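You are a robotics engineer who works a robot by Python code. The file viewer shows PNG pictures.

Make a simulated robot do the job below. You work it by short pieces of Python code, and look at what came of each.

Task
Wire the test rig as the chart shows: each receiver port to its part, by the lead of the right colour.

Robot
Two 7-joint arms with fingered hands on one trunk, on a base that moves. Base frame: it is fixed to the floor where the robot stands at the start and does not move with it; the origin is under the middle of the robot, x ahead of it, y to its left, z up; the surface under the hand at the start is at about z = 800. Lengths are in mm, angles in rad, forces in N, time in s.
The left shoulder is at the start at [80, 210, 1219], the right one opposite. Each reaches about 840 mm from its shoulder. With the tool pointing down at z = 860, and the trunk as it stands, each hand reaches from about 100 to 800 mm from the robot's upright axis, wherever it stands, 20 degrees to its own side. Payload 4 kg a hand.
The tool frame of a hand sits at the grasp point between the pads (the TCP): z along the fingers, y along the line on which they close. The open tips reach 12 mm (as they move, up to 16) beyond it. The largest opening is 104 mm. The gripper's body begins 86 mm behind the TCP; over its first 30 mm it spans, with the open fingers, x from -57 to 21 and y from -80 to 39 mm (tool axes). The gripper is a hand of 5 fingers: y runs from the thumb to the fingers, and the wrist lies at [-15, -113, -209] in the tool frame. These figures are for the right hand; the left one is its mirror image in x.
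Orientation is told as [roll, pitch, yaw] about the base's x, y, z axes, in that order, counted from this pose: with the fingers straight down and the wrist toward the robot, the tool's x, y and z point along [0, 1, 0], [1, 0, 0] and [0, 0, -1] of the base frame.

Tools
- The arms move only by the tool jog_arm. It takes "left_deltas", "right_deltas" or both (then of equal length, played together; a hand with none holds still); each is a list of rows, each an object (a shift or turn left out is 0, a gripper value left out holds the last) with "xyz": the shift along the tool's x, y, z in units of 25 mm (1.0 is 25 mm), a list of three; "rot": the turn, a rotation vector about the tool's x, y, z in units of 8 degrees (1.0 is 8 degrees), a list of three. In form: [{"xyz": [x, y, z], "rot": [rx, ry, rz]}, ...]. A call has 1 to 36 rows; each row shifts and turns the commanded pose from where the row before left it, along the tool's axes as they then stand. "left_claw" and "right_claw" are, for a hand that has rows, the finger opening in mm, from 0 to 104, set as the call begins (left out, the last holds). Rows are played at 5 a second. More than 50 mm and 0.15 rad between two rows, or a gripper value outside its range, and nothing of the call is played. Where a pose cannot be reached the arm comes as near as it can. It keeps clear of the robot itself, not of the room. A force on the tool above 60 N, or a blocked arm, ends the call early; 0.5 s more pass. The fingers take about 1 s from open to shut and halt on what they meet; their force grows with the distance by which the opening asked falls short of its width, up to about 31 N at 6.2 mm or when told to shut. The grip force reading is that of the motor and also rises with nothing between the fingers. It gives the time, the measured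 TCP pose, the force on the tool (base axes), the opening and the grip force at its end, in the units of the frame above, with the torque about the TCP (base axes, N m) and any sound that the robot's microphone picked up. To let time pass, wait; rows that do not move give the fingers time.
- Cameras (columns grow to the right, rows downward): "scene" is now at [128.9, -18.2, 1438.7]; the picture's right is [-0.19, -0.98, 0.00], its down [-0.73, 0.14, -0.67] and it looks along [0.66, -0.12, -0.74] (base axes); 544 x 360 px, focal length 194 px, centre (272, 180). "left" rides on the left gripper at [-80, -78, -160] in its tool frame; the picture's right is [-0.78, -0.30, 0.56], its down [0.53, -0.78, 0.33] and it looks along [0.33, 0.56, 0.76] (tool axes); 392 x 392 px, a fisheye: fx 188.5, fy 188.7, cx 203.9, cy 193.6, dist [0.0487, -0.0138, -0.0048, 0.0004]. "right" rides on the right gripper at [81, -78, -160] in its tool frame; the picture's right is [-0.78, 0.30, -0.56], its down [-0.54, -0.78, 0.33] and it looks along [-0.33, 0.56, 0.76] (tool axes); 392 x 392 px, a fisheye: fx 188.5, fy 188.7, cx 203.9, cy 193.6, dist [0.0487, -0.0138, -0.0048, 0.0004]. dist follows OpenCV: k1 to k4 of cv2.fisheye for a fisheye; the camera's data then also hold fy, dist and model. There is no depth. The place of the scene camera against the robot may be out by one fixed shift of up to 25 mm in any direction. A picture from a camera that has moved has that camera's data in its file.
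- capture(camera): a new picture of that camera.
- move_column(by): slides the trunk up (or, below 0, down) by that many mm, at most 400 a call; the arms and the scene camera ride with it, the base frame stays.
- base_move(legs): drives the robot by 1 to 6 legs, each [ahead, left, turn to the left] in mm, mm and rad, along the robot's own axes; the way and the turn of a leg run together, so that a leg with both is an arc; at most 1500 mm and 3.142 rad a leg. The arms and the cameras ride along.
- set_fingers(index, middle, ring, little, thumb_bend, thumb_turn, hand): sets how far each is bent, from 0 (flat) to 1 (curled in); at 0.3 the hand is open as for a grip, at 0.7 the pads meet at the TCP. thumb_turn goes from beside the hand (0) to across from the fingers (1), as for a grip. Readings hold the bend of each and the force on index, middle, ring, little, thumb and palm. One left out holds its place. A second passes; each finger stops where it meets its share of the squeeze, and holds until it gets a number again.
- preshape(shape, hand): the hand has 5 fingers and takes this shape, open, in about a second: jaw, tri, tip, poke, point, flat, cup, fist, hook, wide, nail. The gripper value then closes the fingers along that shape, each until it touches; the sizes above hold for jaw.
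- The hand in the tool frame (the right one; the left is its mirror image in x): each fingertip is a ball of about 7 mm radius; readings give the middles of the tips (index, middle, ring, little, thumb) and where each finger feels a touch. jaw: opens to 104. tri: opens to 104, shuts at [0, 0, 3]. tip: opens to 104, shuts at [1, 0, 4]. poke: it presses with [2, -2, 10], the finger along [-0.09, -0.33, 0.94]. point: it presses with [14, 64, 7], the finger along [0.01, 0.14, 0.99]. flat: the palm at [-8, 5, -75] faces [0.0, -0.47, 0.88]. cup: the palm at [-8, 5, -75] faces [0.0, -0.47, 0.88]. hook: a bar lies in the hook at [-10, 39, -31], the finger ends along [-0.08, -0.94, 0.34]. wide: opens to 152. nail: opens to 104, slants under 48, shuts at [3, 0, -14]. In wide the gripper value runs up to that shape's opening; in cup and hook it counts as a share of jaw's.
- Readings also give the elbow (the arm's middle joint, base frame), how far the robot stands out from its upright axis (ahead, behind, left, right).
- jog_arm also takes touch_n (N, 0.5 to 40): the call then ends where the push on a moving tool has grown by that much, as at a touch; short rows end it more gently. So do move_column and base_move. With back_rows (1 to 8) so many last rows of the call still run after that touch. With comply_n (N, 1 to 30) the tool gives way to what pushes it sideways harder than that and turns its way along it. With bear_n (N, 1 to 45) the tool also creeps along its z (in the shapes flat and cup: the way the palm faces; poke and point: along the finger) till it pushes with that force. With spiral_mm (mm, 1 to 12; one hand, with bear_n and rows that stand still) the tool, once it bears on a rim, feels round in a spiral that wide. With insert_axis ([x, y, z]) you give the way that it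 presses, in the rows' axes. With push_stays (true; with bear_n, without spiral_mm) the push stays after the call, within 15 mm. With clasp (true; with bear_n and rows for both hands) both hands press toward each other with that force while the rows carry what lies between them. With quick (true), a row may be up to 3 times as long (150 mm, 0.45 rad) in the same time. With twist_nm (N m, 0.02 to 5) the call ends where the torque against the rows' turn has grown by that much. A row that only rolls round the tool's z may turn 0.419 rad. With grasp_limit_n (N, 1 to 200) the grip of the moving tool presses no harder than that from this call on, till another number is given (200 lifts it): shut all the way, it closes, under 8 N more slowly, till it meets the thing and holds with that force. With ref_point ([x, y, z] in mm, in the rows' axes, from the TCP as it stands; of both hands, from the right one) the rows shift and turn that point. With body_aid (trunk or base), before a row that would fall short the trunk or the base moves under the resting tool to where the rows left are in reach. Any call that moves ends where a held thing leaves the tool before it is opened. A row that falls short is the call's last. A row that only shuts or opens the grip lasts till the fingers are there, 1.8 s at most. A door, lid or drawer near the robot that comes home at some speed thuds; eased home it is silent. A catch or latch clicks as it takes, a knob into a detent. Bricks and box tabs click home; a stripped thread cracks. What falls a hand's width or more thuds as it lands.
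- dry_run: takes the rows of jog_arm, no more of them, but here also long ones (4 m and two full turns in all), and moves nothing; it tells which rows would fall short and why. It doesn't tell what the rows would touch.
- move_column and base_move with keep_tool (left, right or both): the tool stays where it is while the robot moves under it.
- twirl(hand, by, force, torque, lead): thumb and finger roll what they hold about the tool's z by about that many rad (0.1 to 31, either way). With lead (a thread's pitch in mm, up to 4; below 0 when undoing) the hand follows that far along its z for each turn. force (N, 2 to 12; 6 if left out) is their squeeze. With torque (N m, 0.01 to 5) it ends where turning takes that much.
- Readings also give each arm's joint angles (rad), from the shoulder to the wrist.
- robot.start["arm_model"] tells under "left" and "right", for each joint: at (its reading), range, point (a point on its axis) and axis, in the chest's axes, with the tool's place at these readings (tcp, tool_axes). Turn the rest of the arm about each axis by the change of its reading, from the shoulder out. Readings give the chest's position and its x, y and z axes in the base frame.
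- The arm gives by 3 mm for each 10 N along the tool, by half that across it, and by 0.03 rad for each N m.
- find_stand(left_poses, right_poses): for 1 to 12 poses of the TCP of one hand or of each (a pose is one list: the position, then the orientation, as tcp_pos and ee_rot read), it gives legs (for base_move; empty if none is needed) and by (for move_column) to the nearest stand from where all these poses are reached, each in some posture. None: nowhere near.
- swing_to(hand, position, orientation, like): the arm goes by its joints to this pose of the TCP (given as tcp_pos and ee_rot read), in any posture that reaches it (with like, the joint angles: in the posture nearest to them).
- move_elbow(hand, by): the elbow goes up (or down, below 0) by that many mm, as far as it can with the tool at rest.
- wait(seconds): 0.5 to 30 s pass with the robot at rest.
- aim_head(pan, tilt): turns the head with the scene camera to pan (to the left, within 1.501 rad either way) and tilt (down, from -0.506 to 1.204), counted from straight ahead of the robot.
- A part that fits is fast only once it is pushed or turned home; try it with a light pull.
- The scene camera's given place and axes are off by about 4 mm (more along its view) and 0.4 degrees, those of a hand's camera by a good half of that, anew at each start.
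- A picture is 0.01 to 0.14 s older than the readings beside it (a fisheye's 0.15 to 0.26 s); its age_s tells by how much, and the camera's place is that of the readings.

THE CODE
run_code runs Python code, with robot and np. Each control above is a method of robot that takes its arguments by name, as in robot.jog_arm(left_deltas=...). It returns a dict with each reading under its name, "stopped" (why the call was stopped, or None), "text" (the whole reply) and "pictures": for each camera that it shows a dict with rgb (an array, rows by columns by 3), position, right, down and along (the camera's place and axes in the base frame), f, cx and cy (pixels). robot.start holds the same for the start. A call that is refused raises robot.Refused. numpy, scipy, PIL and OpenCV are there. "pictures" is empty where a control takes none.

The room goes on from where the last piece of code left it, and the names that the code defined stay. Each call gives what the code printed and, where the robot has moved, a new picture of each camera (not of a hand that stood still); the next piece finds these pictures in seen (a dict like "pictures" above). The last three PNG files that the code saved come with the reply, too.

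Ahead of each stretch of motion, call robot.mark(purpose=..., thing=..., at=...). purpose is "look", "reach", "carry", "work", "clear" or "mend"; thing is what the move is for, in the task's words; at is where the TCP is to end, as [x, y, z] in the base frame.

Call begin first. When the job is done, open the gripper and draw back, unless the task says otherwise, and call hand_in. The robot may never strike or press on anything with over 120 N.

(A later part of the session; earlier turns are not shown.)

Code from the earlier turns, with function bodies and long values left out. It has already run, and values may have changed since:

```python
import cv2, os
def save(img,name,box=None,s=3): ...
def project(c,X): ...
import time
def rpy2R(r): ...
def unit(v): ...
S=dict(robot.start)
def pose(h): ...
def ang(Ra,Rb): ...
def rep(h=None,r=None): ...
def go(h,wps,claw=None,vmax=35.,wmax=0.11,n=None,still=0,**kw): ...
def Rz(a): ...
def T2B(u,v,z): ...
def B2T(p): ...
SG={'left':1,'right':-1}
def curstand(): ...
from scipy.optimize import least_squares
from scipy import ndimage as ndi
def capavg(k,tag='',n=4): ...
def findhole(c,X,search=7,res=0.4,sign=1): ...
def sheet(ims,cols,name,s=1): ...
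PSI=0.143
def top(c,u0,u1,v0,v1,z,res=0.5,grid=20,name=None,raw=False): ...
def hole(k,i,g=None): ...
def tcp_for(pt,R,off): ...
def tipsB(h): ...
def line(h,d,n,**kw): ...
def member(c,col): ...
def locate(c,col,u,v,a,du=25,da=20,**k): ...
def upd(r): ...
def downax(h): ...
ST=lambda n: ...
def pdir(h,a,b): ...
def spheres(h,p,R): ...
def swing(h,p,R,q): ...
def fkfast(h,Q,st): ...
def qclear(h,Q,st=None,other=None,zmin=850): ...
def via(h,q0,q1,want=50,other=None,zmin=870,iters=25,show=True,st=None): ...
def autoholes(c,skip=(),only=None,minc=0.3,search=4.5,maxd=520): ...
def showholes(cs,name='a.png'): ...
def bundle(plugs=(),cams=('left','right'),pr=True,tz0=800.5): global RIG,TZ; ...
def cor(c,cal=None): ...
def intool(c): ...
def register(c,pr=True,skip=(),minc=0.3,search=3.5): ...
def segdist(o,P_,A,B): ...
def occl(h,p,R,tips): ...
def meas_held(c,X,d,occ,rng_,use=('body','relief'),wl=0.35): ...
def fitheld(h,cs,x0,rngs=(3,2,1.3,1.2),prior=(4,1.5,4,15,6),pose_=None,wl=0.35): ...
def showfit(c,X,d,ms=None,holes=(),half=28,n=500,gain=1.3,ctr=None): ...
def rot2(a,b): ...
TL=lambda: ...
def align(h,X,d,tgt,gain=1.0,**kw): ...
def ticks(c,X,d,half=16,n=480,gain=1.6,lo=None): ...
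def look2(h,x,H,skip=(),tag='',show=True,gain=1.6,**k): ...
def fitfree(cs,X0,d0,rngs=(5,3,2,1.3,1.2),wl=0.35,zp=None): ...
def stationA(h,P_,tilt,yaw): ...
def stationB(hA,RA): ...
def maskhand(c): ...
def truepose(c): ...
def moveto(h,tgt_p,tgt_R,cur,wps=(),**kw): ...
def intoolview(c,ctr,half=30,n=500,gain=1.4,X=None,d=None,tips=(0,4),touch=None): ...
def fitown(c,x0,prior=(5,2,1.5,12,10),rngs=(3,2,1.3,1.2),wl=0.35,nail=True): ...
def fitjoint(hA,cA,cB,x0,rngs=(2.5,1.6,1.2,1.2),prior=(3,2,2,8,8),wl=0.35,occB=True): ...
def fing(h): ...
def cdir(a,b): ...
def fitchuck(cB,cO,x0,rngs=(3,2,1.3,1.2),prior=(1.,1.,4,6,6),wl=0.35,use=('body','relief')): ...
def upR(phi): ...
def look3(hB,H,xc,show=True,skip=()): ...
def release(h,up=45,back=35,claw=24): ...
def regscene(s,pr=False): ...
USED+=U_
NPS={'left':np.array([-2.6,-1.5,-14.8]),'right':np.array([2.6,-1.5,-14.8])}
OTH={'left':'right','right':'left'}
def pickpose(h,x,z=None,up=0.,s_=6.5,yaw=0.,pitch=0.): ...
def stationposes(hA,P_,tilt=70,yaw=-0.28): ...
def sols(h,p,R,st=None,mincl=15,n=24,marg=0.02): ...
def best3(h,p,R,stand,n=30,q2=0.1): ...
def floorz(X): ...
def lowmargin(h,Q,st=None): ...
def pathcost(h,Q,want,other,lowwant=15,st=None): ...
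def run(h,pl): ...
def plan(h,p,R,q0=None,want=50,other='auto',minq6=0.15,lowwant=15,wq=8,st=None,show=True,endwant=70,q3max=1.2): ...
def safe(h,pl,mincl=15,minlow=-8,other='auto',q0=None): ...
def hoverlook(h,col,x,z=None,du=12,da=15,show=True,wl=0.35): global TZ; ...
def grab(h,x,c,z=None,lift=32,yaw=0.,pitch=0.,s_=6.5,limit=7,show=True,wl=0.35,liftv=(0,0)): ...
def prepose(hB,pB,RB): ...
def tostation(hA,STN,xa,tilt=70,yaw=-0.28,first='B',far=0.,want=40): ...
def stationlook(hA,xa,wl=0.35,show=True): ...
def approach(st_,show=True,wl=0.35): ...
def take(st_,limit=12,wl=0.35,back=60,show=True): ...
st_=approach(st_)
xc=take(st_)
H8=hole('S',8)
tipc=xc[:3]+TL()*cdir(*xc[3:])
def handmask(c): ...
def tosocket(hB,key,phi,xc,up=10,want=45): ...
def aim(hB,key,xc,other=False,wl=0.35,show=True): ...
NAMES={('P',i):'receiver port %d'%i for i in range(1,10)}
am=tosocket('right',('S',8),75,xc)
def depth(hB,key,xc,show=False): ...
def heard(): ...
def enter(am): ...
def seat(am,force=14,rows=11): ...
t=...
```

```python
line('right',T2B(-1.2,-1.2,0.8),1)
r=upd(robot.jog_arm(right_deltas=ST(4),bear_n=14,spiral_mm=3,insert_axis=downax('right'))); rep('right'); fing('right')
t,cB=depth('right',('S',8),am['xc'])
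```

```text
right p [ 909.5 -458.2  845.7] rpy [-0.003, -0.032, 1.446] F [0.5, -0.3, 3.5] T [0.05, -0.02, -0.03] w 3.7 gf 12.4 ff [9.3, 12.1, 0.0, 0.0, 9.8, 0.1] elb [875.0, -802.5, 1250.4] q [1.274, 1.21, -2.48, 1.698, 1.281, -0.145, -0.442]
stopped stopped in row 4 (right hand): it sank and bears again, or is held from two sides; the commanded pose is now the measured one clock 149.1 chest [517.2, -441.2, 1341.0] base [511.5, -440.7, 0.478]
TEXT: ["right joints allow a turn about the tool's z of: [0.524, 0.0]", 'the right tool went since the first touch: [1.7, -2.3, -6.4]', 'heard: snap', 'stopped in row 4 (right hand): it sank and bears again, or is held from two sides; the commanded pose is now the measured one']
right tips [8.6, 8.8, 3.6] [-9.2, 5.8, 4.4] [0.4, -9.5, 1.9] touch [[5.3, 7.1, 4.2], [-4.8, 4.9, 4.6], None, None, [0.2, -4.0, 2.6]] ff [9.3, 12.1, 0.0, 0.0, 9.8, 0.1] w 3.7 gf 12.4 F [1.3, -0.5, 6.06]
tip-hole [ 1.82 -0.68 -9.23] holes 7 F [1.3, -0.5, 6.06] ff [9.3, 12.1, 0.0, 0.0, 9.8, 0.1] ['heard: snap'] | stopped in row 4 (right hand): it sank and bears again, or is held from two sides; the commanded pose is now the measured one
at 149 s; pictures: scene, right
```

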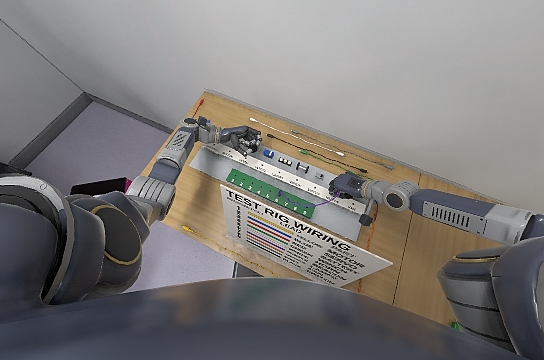

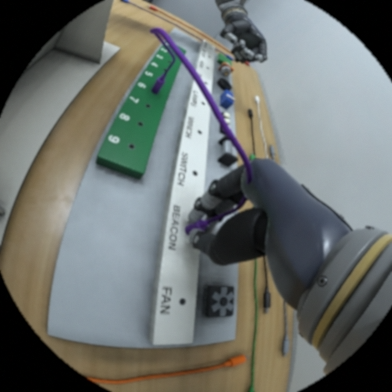

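```python
USED.append(('S',8)); release('right'); rep('right')
upd(robot.aim_head(pan=-0.22,tilt=1.2))
def overview(name='a.png',z=812):
    time.sleep(0.2); s=capavg('scene'); regscene(s); top(s,600,1110,-880,180,z,0.8,40,name); return s
s=overview(); La=capavg('left'); Ra=capavg('right'); register(La); register(Ra)
```

```text
right p [ 944.3 -463.6  893.1] rpy [-0.003, -0.031, 1.447] F [0.1, 0.2, -0.8] T [0.02, -0.04, 0.03] w 25.6 gf 0.1 ff [0.1, 0.0, 0.1, 0.0, 0.1, 0.0] elb [856.0, -822.1, 1264.1] q [1.347, 1.267, -2.3, 1.749, 1.58, -0.344, -0.728]
stopped None clock 151.5 chest [517.7, -441.0, 1341.0] base [511.5, -440.7, 0.478]
TEXT: ["right joints allow a turn about the tool's z of: [0.0, -3.142]"]
left holes ['S3', 'S6', 'S7', 'P1', 'P2', 'P3', 'P4', 'P5'] err [0.49 0.14 0.06 0.4  0.15 0.06 0.16 0.13] shift [-0.   0.4 -0.1] [ 0.7  2.2 -0.1]
right holes ['S5', 'S6', 'S7', 'S9', 'P7', 'P8', 'P9'] err [0.04 0.02 0.12 0.12 0.05 0.08 0.04] shift [-0.4 -0.7  1.3] [ 0.9 -0.1  0.6]
at 153 s; pictures: scene, right, a.png
```

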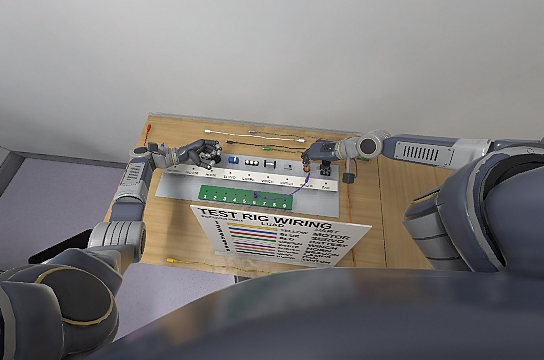

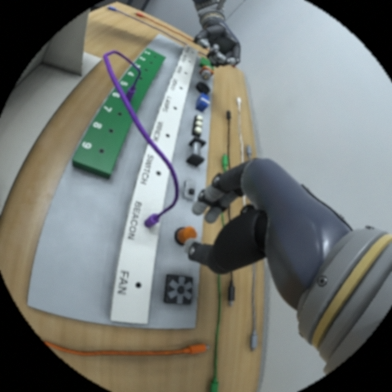

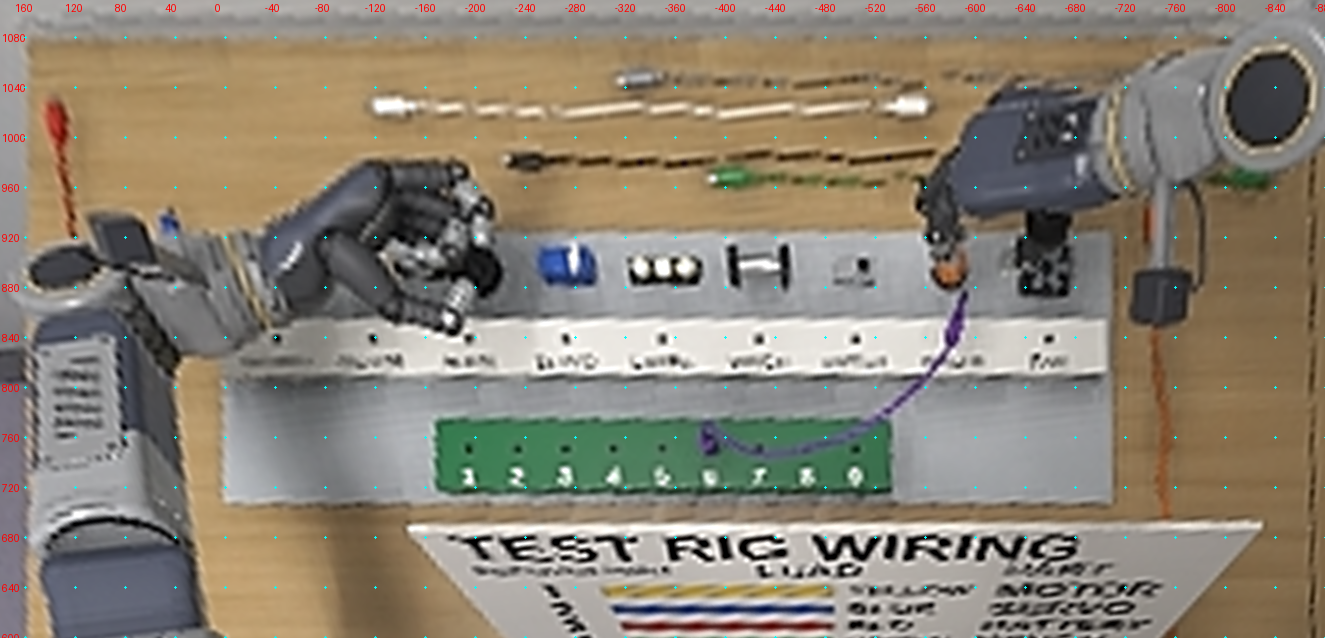

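```python
from scipy.interpolate import CubicSpline
def thin(c,col):
    f=(c['flt'] if 'flt' in c else c['rgb']).astype(np.float32)
    return member(c,col)
def fitcable(col,A,B,cs,L_=372.,tries=10,init=None):
    """A,B: where the cable leaves its two seated plugs"""
    DT=[ndi.distance_transform_edt(member(c_,col)<0.35) for c_ in cs]; C2=[cor(c_) for c_ in cs]; t=np.linspace(0,1,9); tt=np.linspace(0,1,48)
    def curve(x): return CubicSpline(t,np.vstack([A,x.reshape(-1,3),B]),bc_type=((1,np.array([0,0,L_])),(1,np.array([0,0,-L_]))))(tt)
    def res(x):
        P_=curve(x); r_=[]
        for D_,c2 in zip(DT,C2):
            uv=project(c2,P_); ok=(uv[:,0]>0)&(uv[:,1]>0)&(uv[:,0]<D_.shape[1]-1)&(uv[:,1]<D_.shape[0]-1)
            v=ndi.map_coordinates(D_,[uv[:,1],uv[:,0]],order=1,mode='nearest')*np.linalg.norm(P_-c2['position'],axis=1)/190
            r_.append(np.sqrt(np.log1p((np.where(ok,v,6)/6)**2)))
        sg=np.linalg.norm(np.diff(P_,axis=0),axis=1)
        return np.r_[np.concatenate(r_),(sg-L_/47)*0.5,np.diff(P_,2,axis=0).ravel()*0.15]
    best_=None
    for k in range(tries):
        th=np.radians(-80+160*k/max(1,tries-1)); ch=B-A; n_=unit(np.cross(ch,[0,0,1])); hgt=np.sqrt(max(100,(L_*0.47)**2-(np.linalg.norm(ch)/2)**2))
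        x0=np.array([A+ch*(1-np.cos(np.pi*u))/2+hgt*np.sin(np.pi*u)*(np.cos(th)*np.array([0,0,1])+np.sin(th)*n_*np.sin(np.pi*u))+[0,0,25*np.sin(abs(th))] for u in t[1:-1]]).ravel()
        sol=least_squares(res,x0,max_nfev=25,diff_step=None)
        if best_ is None or sol.cost<best_.cost: best_=sol
    P_=curve(best_.x); print(col,'cost %.0f'%best_.cost,B2T(P_[::5]).round().astype(int).tolist()); return P_
top_=lambda k:hole(*k)+[0,0,34]
CAB={}
t0=time.time(); CAB['purple']=fitcable('purple',top_(('P',6)),top_(('S',8)),[s,La,Ra],tries=6); print(time.time()-t0)
def showcab(cs,name='a.png',cols=None):
    ims=[]
    for c_ in cs:
        k=1.5; im=np.ascontiguousarray(cv2.resize(c_['rgb'],None,fx=k,fy=k,interpolation=cv2.INTER_CUBIC))
        for col in (cols or CAB):
            for q in project(cor(c_),CAB[col][::2]): cv2.circle(im,(int((q[0]+.5)*k),int((q[1]+.5)*k)),1,(255,255,0),-1)
        ims.append(im)
    sheet(ims,len(ims),name)
showcab([La,Ra])
```

```text
purple cost 34 [[748, -390, 859], [738, -398, 895], [722, -423, 919], [718, -459, 938], [725, -497, 955], [740, -530, 962], [769, -555, 956], [802, -570, 943], [827, -576, 915], [834, -580, 875]]
2.837920904159546
at 153 s; pictures: a.png
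```

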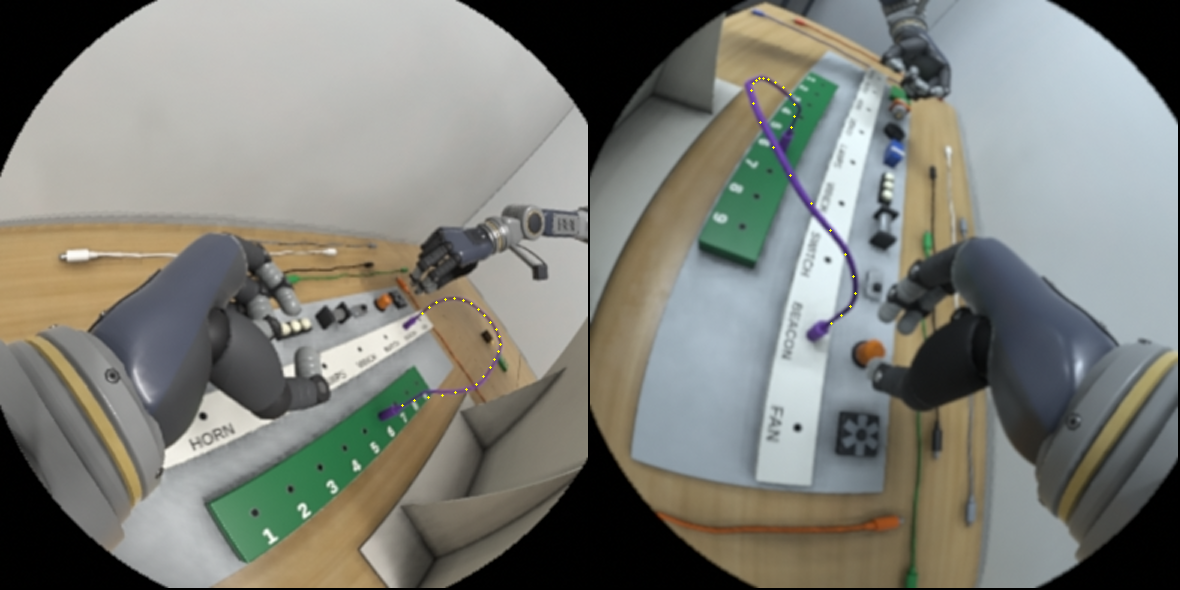

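```python
def cabgap(h,Q,st=None,skip=()):
    p,R,pts=fkfast(h,np.atleast_2d(Q),st or curstand()); c0,r0=spheres(h,np.zeros(3),np.eye(3)); X=p[:,None]+np.einsum('nij,kj->nki',R,c0)
    L_=[v for k,v in CAB.items() if k not in skip]
    if not L_: return np.full(len(p),999.)
    return (np.linalg.norm(X[:,:,None]-np.vstack(L_)[::2][None,None],axis=3)-r0[None,:,None]).min((1,2))
def stationposes(hA,P_,tilt=70,yaw=-0.28,front=0.):
    RA=stationA(hA,None,np.radians(tilt),yaw*SG[hA]); RA=RA@Rz(SG[hA]*np.radians(front)); RB=stationB(hA,RA); e=RB[:,2]
    return (tcp_for(P_,RA,NPS[hA]-[SG[hA]*6.5,0,0]),RA),(tcp_for(P_-7*e,RB,np.array([0,1,3.5])),RB)
def plgap(h,pl,q0=None,skip=()):
    q=np.array(S[h+'_joint angles']) if q0 is None else q0; t=np.linspace(0,1,6)[1:,None]; Q=[q[None]]
    for _,_,q1 in pl: Q.append(q+(q1-q)*t); q=q1
    print('   cable gap',cabgap(h,np.vstack(Q),skip=skip).round())
xo,_=locate(Ra,'orange',932,-744.5,3,du=8,da=8)
pl=plan('right',*pickpose('right',xo,up=60)); plgap('right',pl); q1=pl[-1][2]
hi=(T2B(1000,-790,1150),rpy2R([0.3,-0.1,PSI+0.9])); print('high'); pl2=plan('right',*hi,q0=q1); 
for P_,fr in((T2B(930,-590,975),0),(T2B(940,-620,960),0),(T2B(900,-660,990),0)):
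    (pA,RA),(pB,RB)=stationposes('right',P_,70,-0.2,fr); print(B2T(P_),'e',B2T(RB[:,2]))
    plA=plan('right',pA,RA,q0=pl2[-1][2]); plB=plan('left',*prepose('left',pB,RB),other=('right',pA,RA))
    if plA: plgap('right',plA,pl2[-1][2])
    if plB: plgap('left',plB)
print(B2T(stationposes('right',P_,70,0,15)[1][1][:,2]),B2T(stationposes('left',P_,70,0,15)[1][1][:,2]))
```

```text
orange search [ 931.5 -745.     5. ] 0.87 fit [ 932.62 -745.26    2.92] 0.18
direct q [ 1.42  0.84 -1.52  1.06  1.56 -1.33 -1.75] E [ 674. -888. 1140.] cl [122. 145. 119. 100.  89.  76.  70.  71.] low [25. 19. 13. 32. 48. 42. 31. 20.] [[900.0, -611.0, 889.0], [940.0, -646.0, 881.0], [961.0, -684.0, 874.0], [961.0, -718.0, 865.0]]
   cable gap [ 29.  71. 107. 133. 147. 151.]
high
via [ 1.61  0.98 -1.37  1.23  1.84 -1.45 -1.22] q [ 1.49  1.3  -1.2   1.22  1.94 -1.53 -0.76] E [ 687. -952. 1255.] cl [71. 73. 79. 75. 67. 52. 39. 28.] low [ 20.  69. 110. 153. 195. 236. 279. 324.] [[947.0, -746.0, 875.0], [956.0, -759.0, 938.0], [956.0, -771.0, 1005.0], [977.0, -788.0, 1064.0], [995.0, -791.0, 1129.0]]
[ 930. -590.  975.] e [ 0.07 -0.34 -0.94]
direct q [ 1.75  0.8  -2.03  1.38  2.47 -0.73 -0.59] E [ 603. -903. 1139.] cl [ 28.  32.  40.  50.  63.  79.  96. 111.] low [324. 286. 251. 220. 175. 130. 108.  84.] [[994.0, -765.0, 1114.0], [982.0, -724.0, 1064.0], [967.0, -679.0, 1023.0], [949.0, -630.0, 989.0]]
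direct q [-0.17  1.1  -1.3   0.71  2.03 -0.86 -1.3 ] E [ 708. -221. 1201.] cl [53. 79. 74. 68. 64. 63. 62. 32.] low [ 24.  39.  59.  73.  85. 116. 159. 180.] [[870.0, -283.0, 922.0], [911.0, -337.0, 931.0], [945.0, -402.0, 947.0], [968.0, -478.0, 969.0]]
   cable gap [348. 292. 233. 177. 126.  81.]
   cable gap [156. 153. 165. 190. 170. 157.]
[ 940. -620.  960.] e [ 0.07 -0.34 -0.94]
direct q [ 1.76  0.73 -1.89  1.25  2.35 -0.89 -0.57] E [ 598. -886. 1121.] cl [28. 33. 41. 51. 63. 76. 91. 97.] low [324. 284. 248. 215. 171. 125.  95.  78.] [[994.0, -773.0, 1112.0], [981.0, -741.0, 1059.0], [968.0, -702.0, 1014.0], [954.0, -658.0, 977.0]]
direct q [-0.31  1.12 -1.28  0.53  2.11 -0.85 -1.39] E [ 716. -260. 1204.] cl [53. 74. 69. 60. 54. 54. 55. 32.] low [ 24.  34.  50.  61.  72. 110. 143. 165.] [[870.0, -288.0, 918.0], [913.0, -346.0, 922.0], [949.0, -417.0, 933.0], [975.0, -500.0, 952.0]]
   cable gap [348. 296. 242. 189. 138.  95.]
   cable gap [156. 149. 161. 185. 159. 157.]
[ 900. -660.  990.] e [ 0.07 -0.34 -0.94]
direct q [ 0.31  0.11  0.76  1.4   1.19 -1.79 -0.38] E [ 606. -667. 1041.] cl [ 28.   7.  -1.  -1.   8.  -2. -40. -62.] low [324. 348. 361. 356. 327. 278. 174.  83.] [[1025.0, -722.0, 1179.0], [1034.0, -659.0, 1196.0], [1024.0, -632.0, 1163.0], [984.0, -627.0, 1081.0]]
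direct q [-0.26  1.1  -1.31  0.83  1.9  -0.74 -1.08] E [ 713. -245. 1201.] cl [53. 81. 71. 62. 57. 56. 62. 32.] low [ 24.  39.  60.  76.  92. 115. 143. 154.] [[873.0, -290.0, 921.0], [916.0, -355.0, 932.0], [946.0, -436.0, 951.0], [958.0, -530.0, 978.0]]
   cable gap [348. 341. 328. 283. 198. 101.]
   cable gap [156. 151. 165. 172. 137. 139.]
[ 0.26 -0.33 -0.91] [ 0.26  0.33 -0.91]
at 153 s; pictures: none, as the robot has not moved
```

```python
def safe(h,pl,mincl=12,minlow=-8,other='auto',q0=None):
    assert pl is not None
    q=np.array(S[h+'_joint angles']) if q0 is None else q0; t=np.linspace(0,1,10)[1:,None]; Q=[q[None]]
    for _,_,q1 in pl: Q.append(q+(q1-q)*t); q=q1
    Q=np.vstack(Q); cl,p,lo=qclear(h,Q,None,(OTH[h],*pose(OTH[h])) if other=='auto' else other); lm=lowmargin(h,Q)
    assert cl.min()>min(mincl,cl[0]-3) and lm.min()>min(minlow,lm[0]-4,max(lm[-1],-30)-4),('unsafe',cl.round(),lm.round())
    return pl
def maskhand(c):
    ct=cor(intool(c)); tp=c['tips']
    if abs(tp[0][1]-tp[4][1])>60: return None
    U=[(project(ct,t),r_*190/np.linalg.norm(t-ct['position'])) for t,r_ in((tp[0],8.5),(tp[4],9.5),(tp[4]+[0,-10,0],10.5))]
    return lambda Q:np.all([np.linalg.norm(Q-u,axis=1)>r_ for u,r_ in U],0).astype(float)
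def grab(h,x,c,z=None,lift=32,yaw=0.,pitch=0.,s_=6.5,limit=7,show=True,wl=0.35,liftv=(0,0),claw=23,stop=False):
    moveto(h,*pickpose(h,x,z,up=2.5,yaw=yaw,pitch=pitch,s_=s_),truepose(c),n=8 if S[h+'_grip_width']>40 else None,vmax=18,claw=claw)
    upd(robot.jog_arm(**{h+'_deltas':ST(6)},bear_n=3,insert_axis=downax(h))); print('down',B2T(tipsB(h))[[0,4]].ravel(),S[h+'_finger forces'],S.get(h+'_mean force'))
    if stop: return
    return pinch(h,lift,s_,limit,show,wl,liftv)
def pinch(h,lift=32,s_=6.5,limit=7,show=True,wl=0.35,liftv=(0,0)):
    upd(robot.jog_arm(**{h+'_deltas':ST(5),h+'_claw':0},grasp_limit_n=limit,bear_n=3,insert_axis=downax(h))); 
    ff=S[h+'_finger forces']; print('shut',ff,S[h+'_grip_width'])
    assert S[h+'_grip_width']>4,'nothing held'
    r=line(h,T2B(liftv[0],liftv[1],lift),int(lift/8)); fing(h); assert not r['stopped'],r['stopped']
    time.sleep(0.3); c2=capavg(h,'held'); xa=fitown(c2,np.r_[NPS[h]-[SG[h]*s_,0,-0.5],0,0],wl=wl)
    if show: sheet([intoolview(c2,NPS[h]-[SG[h]*5,0,0],X=xa[:3],d=pdir(h,*xa[3:]),n=400)],1,'b.png')
    return xa
def tohover(h,col,x,z=None,up=60,yaw=0.,pitch=0.,**k):
    robot.mark(purpose='reach',thing='a plug of the %s lead'%col,at=list(pickpose(h,x,z)[0]))
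    if S[h+'_shape']!='nail': upd(robot.preshape(shape='nail',hand=h))
    pl=safe(h,plan(h,*pickpose(h,x,z,up=up,yaw=yaw,pitch=pitch))); plgap(h,pl); run(h,pl)
    return hoverlook(h,col,x,z,**k)
xk,ch=tohover('right','orange',xo)
assert np.abs(xk-xo).max()<5
xa=grab('right',xk,ch)
```

```text
direct q [ 1.42  0.93 -1.67  1.06  1.71 -1.24 -1.76] E [ 683. -904. 1163.] cl [122. 148. 126. 109.  95.  81.  73.  71.] low [40. 31. 23. 19. 35. 39. 30. 23.] [[896.0, -614.0, 886.0], [930.0, -651.0, 875.0], [949.0, -688.0, 867.0], [952.0, -719.0, 861.0]]
   cable gap [ 30.  67. 101. 125. 142. 151.]
right at [ 941.1 -744.1  853.1] elbow [ 673. -899. 1154.] dq 0.08 []
orange search [ 934.12 -746.76    2.92] 0.90 fit [ 933.3  -745.28    3.35] 0.24
down [ 940.68 -723.41  807.24  943.96 -762.39  807.96] [2.2, 0.0, 0.1, 0.0, 1.9, 0.0] [-0.06, -0.06, 1.09]
shut [7.5, 0.0, 0.0, 0.0, 5.5, 0.1] 7.9
right tips [4.2, 9.0, -14.1]  [2.9, -13.3, -14.8] touch [[2.6, 5.1, -13.4], None, None, None, [2.5, -7.5, -14.1]] ff [5.5, 0.1, 0.0, 0.0, 5.5, 0.0] w 7.3 gf 7.3 F [0.6, 0.3, 0.2]
own [  9.78  -2.25 -14.45  -0.35   3.09] sd [0.6 0.6 1.1 4.9 2.4] rms 0.12
at 162 s; pictures: scene, right, a.png, b.png
```

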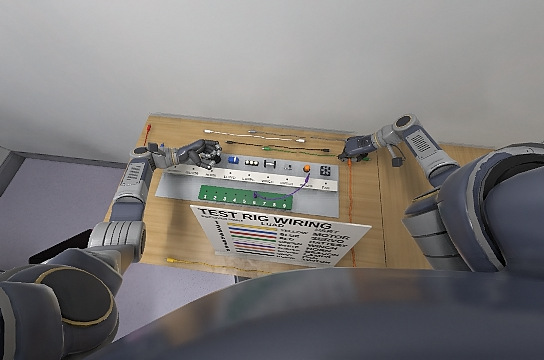

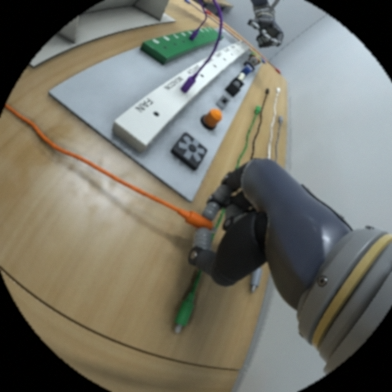

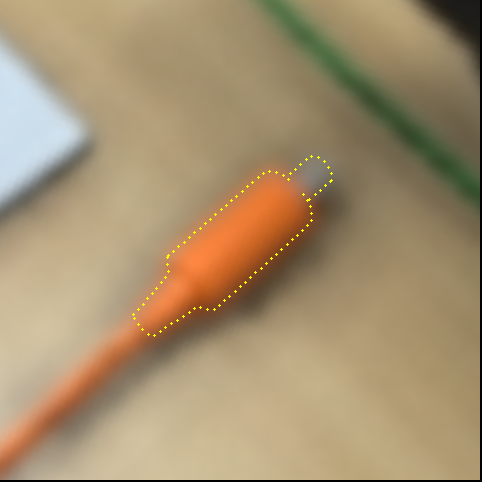

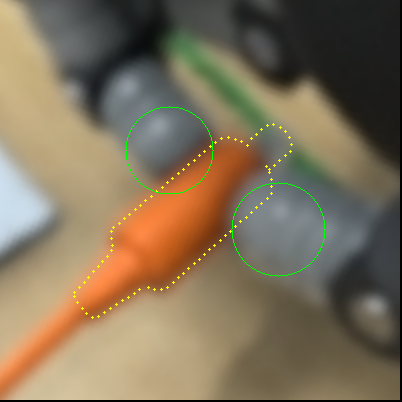

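```python
hi=(T2B(985,-795,1130),rpy2R([0.1,-0.1,PSI+0.9]))
robot.mark(purpose='carry',thing='the orange lead, clear of the chart',at=list(hi[0]))
pl=safe('right',plan('right',*hi,want=35)); run('right',pl); fing('right')
upd(robot.wait(seconds=0.6)); s=overview(z=807); c2=capavg('right'); xa=fitown(c2,xa,prior=(2,1.5,1.5,20,10))
```

```text
direct q [ 1.6   1.16 -1.14  1.47  1.7  -1.47 -0.77] E [ 652. -946. 1214.] cl [73. 66. 62. 52. 44. 42. 44. 51.] low [-12.  58. 101. 146. 191. 235. 278. 319.] [[960.0, -751.0, 868.0], [981.0, -765.0, 934.0], [993.0, -778.0, 1002.0], [994.0, -788.0, 1068.0]]
right at [ 985.4 -794.  1131.7] elbow [ 651. -941. 1204.] dq 0.05 []
right tips [4.2, 9.0, -14.1]  [1.5, -12.9, -14.7] touch [[3.3, 5.0, -12.5], None, None, None, [2.9, -7.5, -14.3]] ff [5.4, 0.1, 0.1, 0.0, 5.4, 0.0] w 7.3 gf 7.2 F [-1.0, -0.8, 0.5]
own [  9.12  -2.08 -13.41   0.8    4.55] sd [0.6 0.6 1.2 4.4 2.2] rms 0.13
at 165 s; pictures: scene, right, a.png
```

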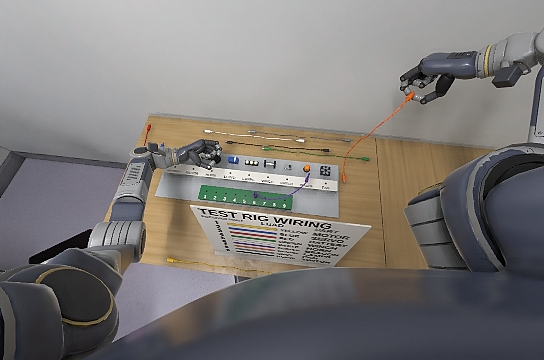

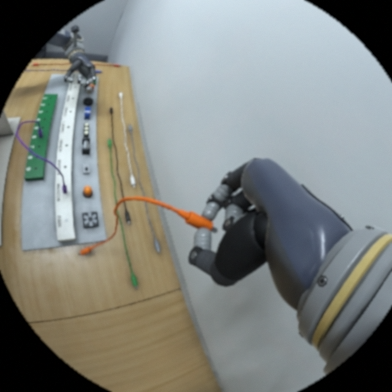

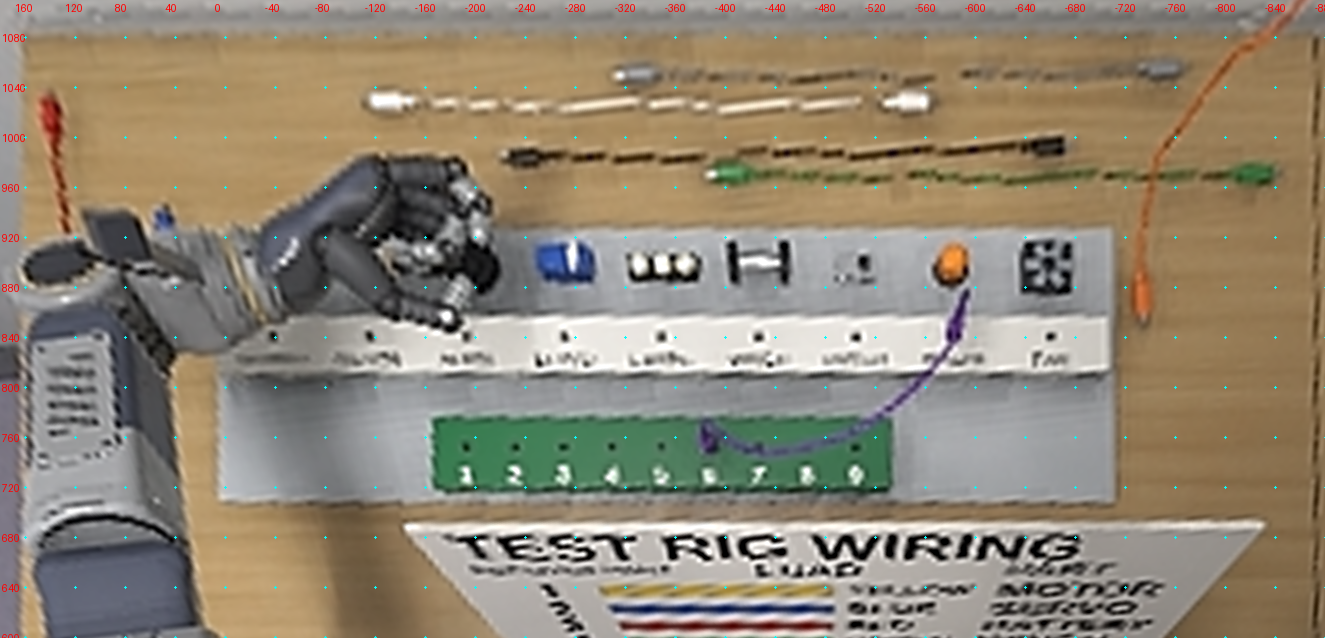

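```python
def readyB(hB,pl):
    """take the three-finger shape and close it on the first part of the way"""
    if S[hB+'_shape']=='tri' and S[hB+'_grip_width']<30: return
    if S[hB+'_shape']!='tri': upd(robot.preshape(shape='tri',hand=hB))
    q0=np.array(S[hB+'_joint angles']); q1=pl[0][2]; st=curstand(); P_,R_,_=fkfast(hB,q0+(q1-q0)*np.linspace(0,1,21)[:,None],st)
    k=max(1,int(np.searchsorted(np.maximum(np.linalg.norm(P_-P_[0],axis=1)/50,[ang(R_[0],r_)/0.25 for r_ in R_]),1.0)))
    k=min(k,8); p,R=pose(hB); go(hB,[(p+P_[k]-P_[0],R_[k]@R_[0].T@R)],claw=24,n=4)
def tostation(hA,STN,xa,tilt=70,yaw=-0.28,front=0.,first='A',want=40,wl=0.35):
    hB=OTH[hA]; (pA,RA),(pB,RB)=stationposes(hA,STN,tilt,yaw,front); pre=prepose(hB,pB,RB)
    def doB():
        robot.mark(purpose='reach',thing='the plug in the other hand',at=list(pB)); pl=safe(hB,plan(hB,*pre,want=want)); plgap(hB,pl)
        q_=S[hB+'_joint angles']; readyB(hB,pl)
        if q_!=S[hB+'_joint angles']:
            try: safe(hB,pl)
            except AssertionError: pl=safe(hB,plan(hB,*pre,want=want))
        run(hB,pl)
    def doA():
        robot.mark(purpose='carry',thing='the plug, to the other hand',at=list(pA)); pl=safe(hA,plan(hA,pA,RA,want=want)); plgap(hA,pl); run(hA,pl)
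    for f in((doB,doA) if first=='B' else (doA,doB)): f()
    fing(hA); return stationlook(hA,xa,wl=wl)
st_=tostation('right',T2B(935,-600,965),xa,yaw=-0.2)
```

```text
direct q [ 1.76  0.75 -1.97  1.31  2.4  -0.8  -0.58] E [ 601. -893. 1128.] cl [ 57.  57.  60.  65.  72.  81.  94. 103.] low [320. 287. 258. 224. 172. 138. 113.  74.] [[976.0, -760.0, 1101.0], [968.0, -712.0, 1062.0], [959.0, -667.0, 1026.0], [948.0, -626.0, 991.0]]
   cable gap [329. 273. 217. 168. 125.  84.]
right at [ 933.3 -588.6  951.9] elbow [ 592. -883. 1120.] dq 0.11 []
direct q [-0.23  1.09 -1.26  0.62  2.03 -0.87 -1.35] E [ 709. -239. 1199.] cl [53. 76. 72. 64. 58. 57. 59. 32.] low [ 25.  37.  54.  66.  78. 110. 150. 170.] [[870.0, -285.0, 920.0], [911.0, -340.0, 926.0], [946.0, -407.0, 939.0], [971.0, -485.0, 959.0]]
   cable gap [156. 151. 162. 187. 165. 156.]
left at [ 980.9 -573.   986.6] elbow [ 712. -230. 1202.] dq 0.07 []
right tips [4.2, 9.0, -14.1]  [3.3, -12.3, -15.1] touch [[4.4, 4.6, -14.3], None, None, None, [2.8, -7.3, -13.6]] ff [5.9, 0.0, 0.1, 0.1, 5.7, 0.0] w 7.6 gf 6.5 F [-0.4, 0.2, -0.5]
own [  9.31  -2.68 -13.35  -1.67   3.95] sd [0.5 0.6 1.1 4.5 2.2] rms 0.19
joint [  9.92  -3.35 -14.61  -0.42   4.31] sd [0.2 0.1 0.2 1.4 0.8] rms 0.17
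holes 3 2 in B [-49.77   5.99  24.12] [0.08 0.01 1.  ]
at 172 s; pictures: scene, right, left, a.png
```

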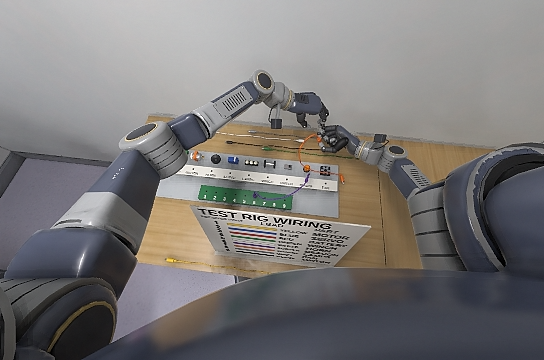

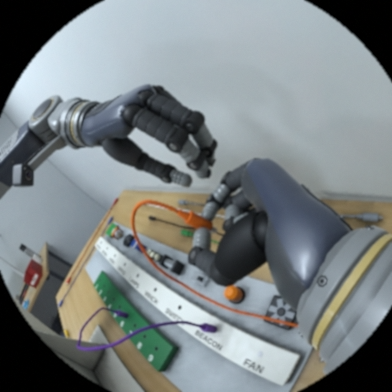

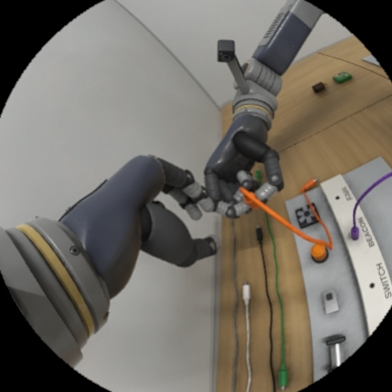

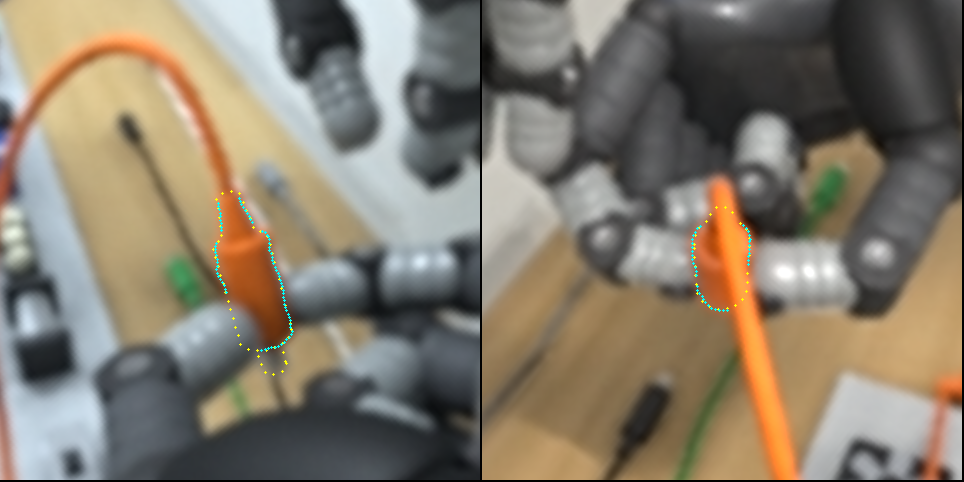

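```python
import inspect
st_=approach(st_)
```

```text
joint [  9.76  -2.97 -14.1   -1.66   4.5 ] sd [0.2 0.2 0.2 1.  0.9] rms 0.26
in B [ 0.77  2.89 10.91] [0.01 0.03 1.  ] ffA [5.9, 0.0, 0.1, 0.0, 5.8, 0.1] ffB [0.0, 0.1, 0.0, 0.0, 0.1, 0.1] elbow [ 694. -196. 1187.]
at 175 s; pictures: scene, left, a.png
```

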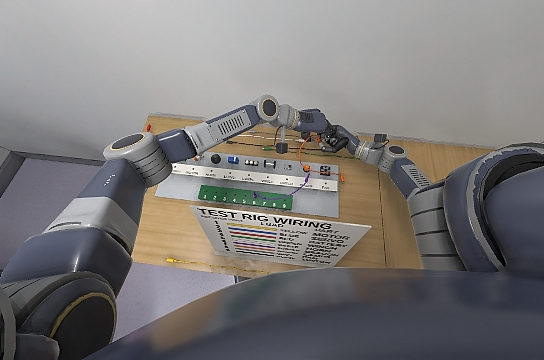

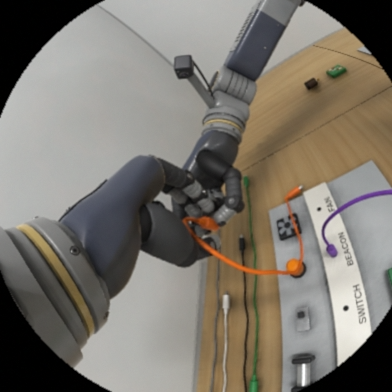

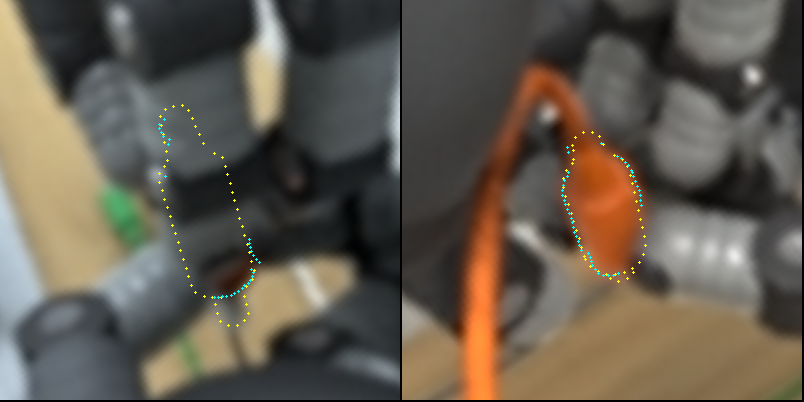

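```python
xc=take(st_); print(xc, xc[:3]+TL()*cdir(*xc[3:])); rep()
```

```text
err [0.72 0.91 0.41]
left tips [-8.7, 10.2, 4.0] [8.7, 6.6, 4.0] [0.7, -10.4, 2.5] touch [[-6.2, 5.9, 3.8], [5.6, 4.1, 5.2], None, None, [-0.7, -4.4, 3.2]] ff [4.7, 4.7, 0.1, 0.1, 7.6, 0.1] w 3.3 gf 8.2 F [0.0, 0.02, 0.17]
left tips [-8.7, 10.2, 4.0] [9.3, 5.3, 3.5] [0.7, -10.4, 2.5] touch [[-6.7, 6.1, 3.2], [5.7, 4.5, 4.1], None, None, [-0.8, -4.1, 3.3]] ff [4.7, 4.5, 0.0, 0.1, 7.7, 0.0] w 3.3 gf 8.6 F [-0.6, -0.3, 0.0]
chuck [-0.51  1.68 10.37  0.96  3.19] sd [0.2 0.2 0.2 1.3 1.4] rms 0.22 tip in tool [-0.18  2.79 30.33]
[-0.51  1.68 10.37  0.96  3.19] [-0.18  2.79 30.33]
left p [1007.5 -453.5  975. ] rpy [0.072, -0.352, -1.224] F [-0.6, -0.3, 0.0] T [-0.01, -0.03, -0.02] w 3.3 gf 8.6 ff [4.7, 4.5, 0.0, 0.1, 7.7, 0.0] elb [715.2, -97.8, 1187.3] q [-0.068, 1.035, -1.484, 1.007, 1.916, -0.604, -1.141]
right p [1022.5 -510.4  958.3] rpy [1.22, 0.001, 0.343] F [0.1, 0.1, -0.3] T [-0.05, 0.02, 0.0] w 24.3 gf 0.0 ff [0.0, 0.1, 0.0, 0.0, 0.0, 0.0] elb [709.1, -804.1, 1131.6] q [1.824, 0.773, -1.854, 1.239, 2.342, -0.993, -0.557]
stopped None clock 183.2 chest [518.3, -443.0, 1342.8] base [511.5, -440.7, 0.478]
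TEXT: ["right joints allow a turn about the tool's z of: [2.967, -1.222]"]
at 183 s; pictures: scene, right, left, b.png
```

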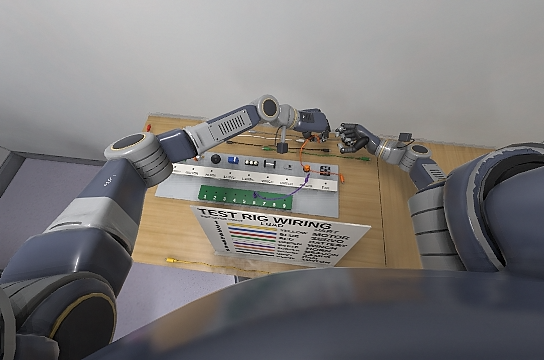

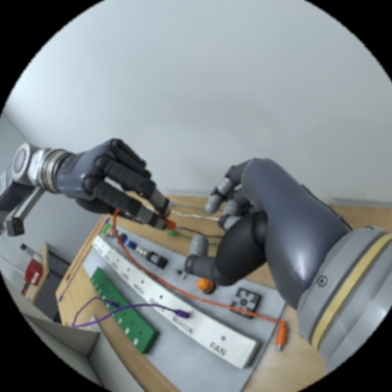

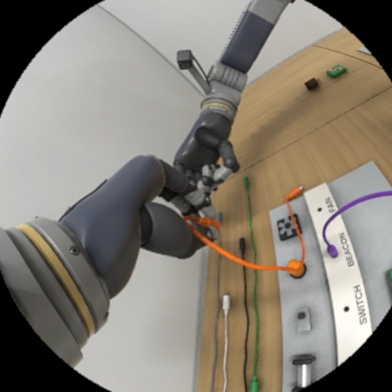

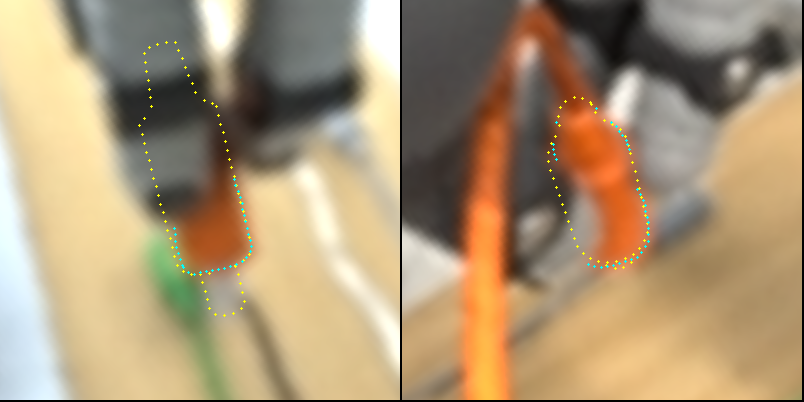

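```python
tipc=xc[:3]+TL()*cdir(*xc[3:])
for phi in (-60,-90,-110,-135,-160):
    R=upR(phi); p=tcp_for(hole('P',7)+[0,0,10],R,tipc)
    print('phi',phi)
    pl=plan('left',p,R,want=45)
    if pl: plgap('left',pl)
```

```text
phi -60
direct q [ 0.34  1.27 -2.4   1.68  0.36 -0.28  0.9 ] E [ 667.  -92. 1267.] cl [50. 61. 79. 90. 80. 66. 43.  8.] low [101.  78.  59.  43.  28.  15.   4.  -5.] [[916.0, -562.0, 953.0], [896.0, -520.0, 922.0], [866.0, -483.0, 899.0], [818.0, -452.0, 879.0]]
   cable gap [103.  84.  75.  65.  41.   4.]
phi -90
direct q [ 0.2   1.37 -2.43  1.49  2.52 -0.27 -1.5 ] E [ 699. -123. 1299.] cl [50. 49. 63. 83. 98. 80. 60. 38.] low [101.  96.  84.  69.  50.  31.  12.  -5.] [[909.0, -587.0, 972.0], [875.0, -570.0, 952.0], [837.0, -537.0, 924.0], [795.0, -488.0, 893.0]]
   cable gap [103.  76.  47.  16.  37.   6.]
phi -110
direct q [ 0.33  1.1  -2.03  1.34  1.9  -0.84 -1.47] E [ 652. -104. 1213.] cl [50. 63. 77. 86. 85. 84. 77. 70.] low [101.  85.  68.  52.  36.  21.   7.  -5.] [[910.0, -570.0, 961.0], [878.0, -536.0, 934.0], [840.0, -500.0, 908.0], [798.0, -463.0, 885.0]]
   cable gap [103.  77.  44.  31.  47.   6.]
phi -135
direct q [ 0.18  1.02 -1.84  1.16  1.82 -1.21 -1.81] E [ 666. -141. 1191.] cl [50. 59. 78. 78. 79. 77. 74. 72.] low [101.  80.  61.  44.  28.  15.   4.  -5.] [[905.0, -571.0, 956.0], [868.0, -539.0, 925.0], [830.0, -503.0, 900.0], [791.0, -465.0, 879.0]]
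   cable gap [103.  69.  30.  28.  36.   2.]
phi -160
direct q [-0.02  1.03 -1.77  1.01  1.78 -1.44 -2.13] E [ 690. -186. 1192.] cl [50. 55. 75. 76. 75. 75. 74. 74.] low [101.  77.  55.  37.  21.   9.   0.  -5.] [[901.0, -575.0, 951.0], [860.0, -546.0, 917.0], [822.0, -510.0, 891.0], [785.0, -469.0, 874.0]]
   cable gap [103.  60.  11.  18.  25.  -3.]
at 183 s; pictures: none, as the robot has not moved
```

```python
am=tosocket('left',('P',7),-110,xc)
```

```text
direct q [ 0.33  1.1  -2.03  1.34  1.9  -0.84 -1.47] E [ 652. -104. 1213.] cl [50. 63. 77. 86. 85. 84. 77. 70.] low [101.  85.  68.  52.  36.  21.   7.  -5.] [[910.0, -570.0, 961.0], [878.0, -536.0, 934.0], [840.0, -500.0, 908.0], [798.0, -463.0, 885.0]]
left at [ 749.1 -424.7  863.6] elbow [ 637. -100. 1196.] dq 0.10 []
left tips [-8.7, 10.2, 4.0] [9.3, 5.3, 3.5] [-1.2, -8.8, 3.4] touch [[-6.8, 6.7, 4.0], [4.7, 3.2, 5.2], None, None, [-1.0, -3.8, 3.1]] ff [7.2, 7.4, 0.0, 0.1, 10.7, 0.0] w 1.8 gf 11.9 F [-0.9, 0.0, 0.2]
left holes ['S4', 'S5', 'S6', 'P3', 'P4', 'P5'] err [0.09 0.06 0.09 0.47 0.16 0.13] shift [ 1.9  2.1 -0.8] [-0.9  0.8 -0.2]
chuck [-1.67  1.4  13.7  -0.14  3.84] sd [0.8 0.8 1.7 2.2 2.2] rms 0.39 tip in tool [-1.72  2.74 33.65]
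tip-hole: kept [-1.    1.21  9.14] refit [-2.42  1.79  5.82] axis [-0.02 -0.06 -1.  ] hole seen off [ 5.78  5.07 -0.  ] 0.41
at 185 s; pictures: scene, left, a.png
```

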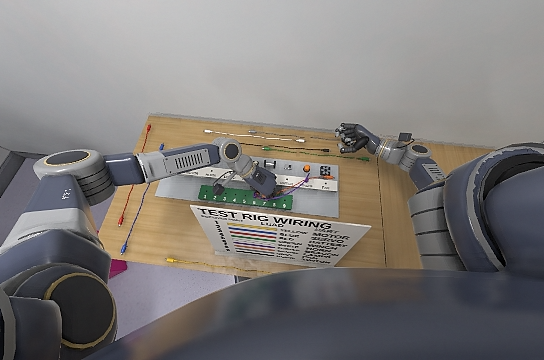

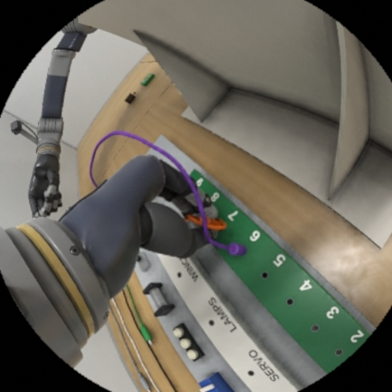

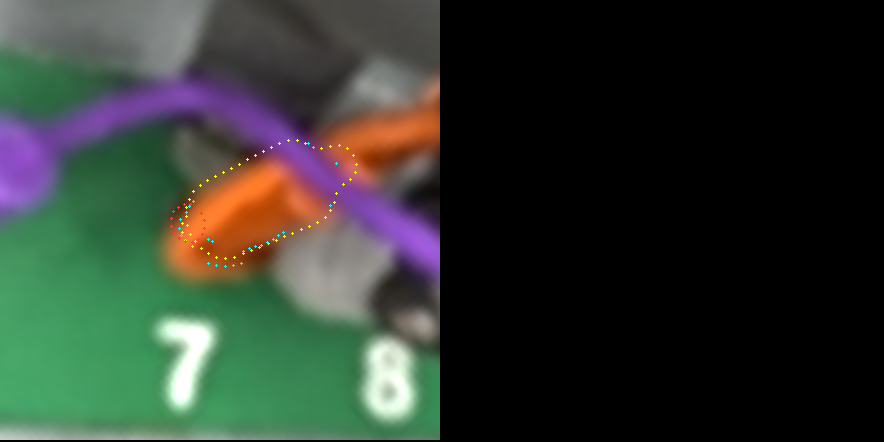

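```python
cB=capavg('left','aim'); register(cB,skip=[('P',7)]); cO=capavg('right','aim'); register(cO,skip=[('P',7)])
s=capavg('scene'); regscene(s)
p,R=truepose(cB); X=p+R@xc[:3]; d=R@cdir(*xc[3:]); H=hole('P',7)
sheet([showfit(c_,X,d,None,[H],n=500,half=45,gain=1.5,ctr=X+8*d) for c_ in(cB,cO,s)],3,'a.png')
```

```text
left holes ['S4', 'S5', 'S6', 'P4', 'P5'] err [0.07 0.05 0.08 0.03 0.06] shift [ 1.9  1.8 -0.9] [-1.4  0.4 -0.6]
right holes ['S7', 'S9'] err [0.28 0.23] shift [-1.1 -0.4  1.3] [2.3 0.6 1.4]
at 185 s; pictures: a.png
```

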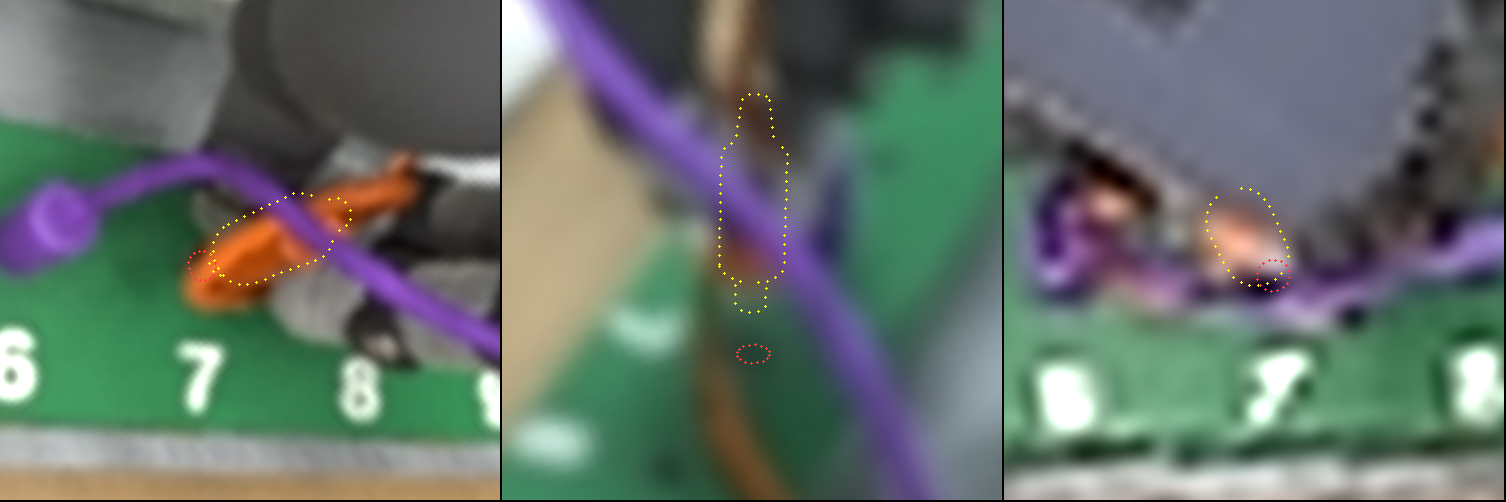

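```python
save(cO['rgb'],'a.png',s=3); save(cB['rgb'],'b.png',s=3)
sheet([showfit(c_,X,d,None,[H],n=700,half=130,gain=1.5,ctr=X+T2B(30,-60,20)) for c_ in(cO,s)],2,'c.png')
print(S['left_fingertips'],S['left_touch'])
```

```text
[[-8.7, 10.2, 4.0], [9.3, 5.3, 3.5], [25.5, -5.1, -65.2], [37.6, -6.1, -71.4], [-1.2, -8.8, 3.4]] [[-6.8, 6.7, 4.0], [4.7, 3.2, 5.2], None, None, [-1.0, -3.8, 3.1]]
at 185 s; pictures: a.png, b.png, c.png
```

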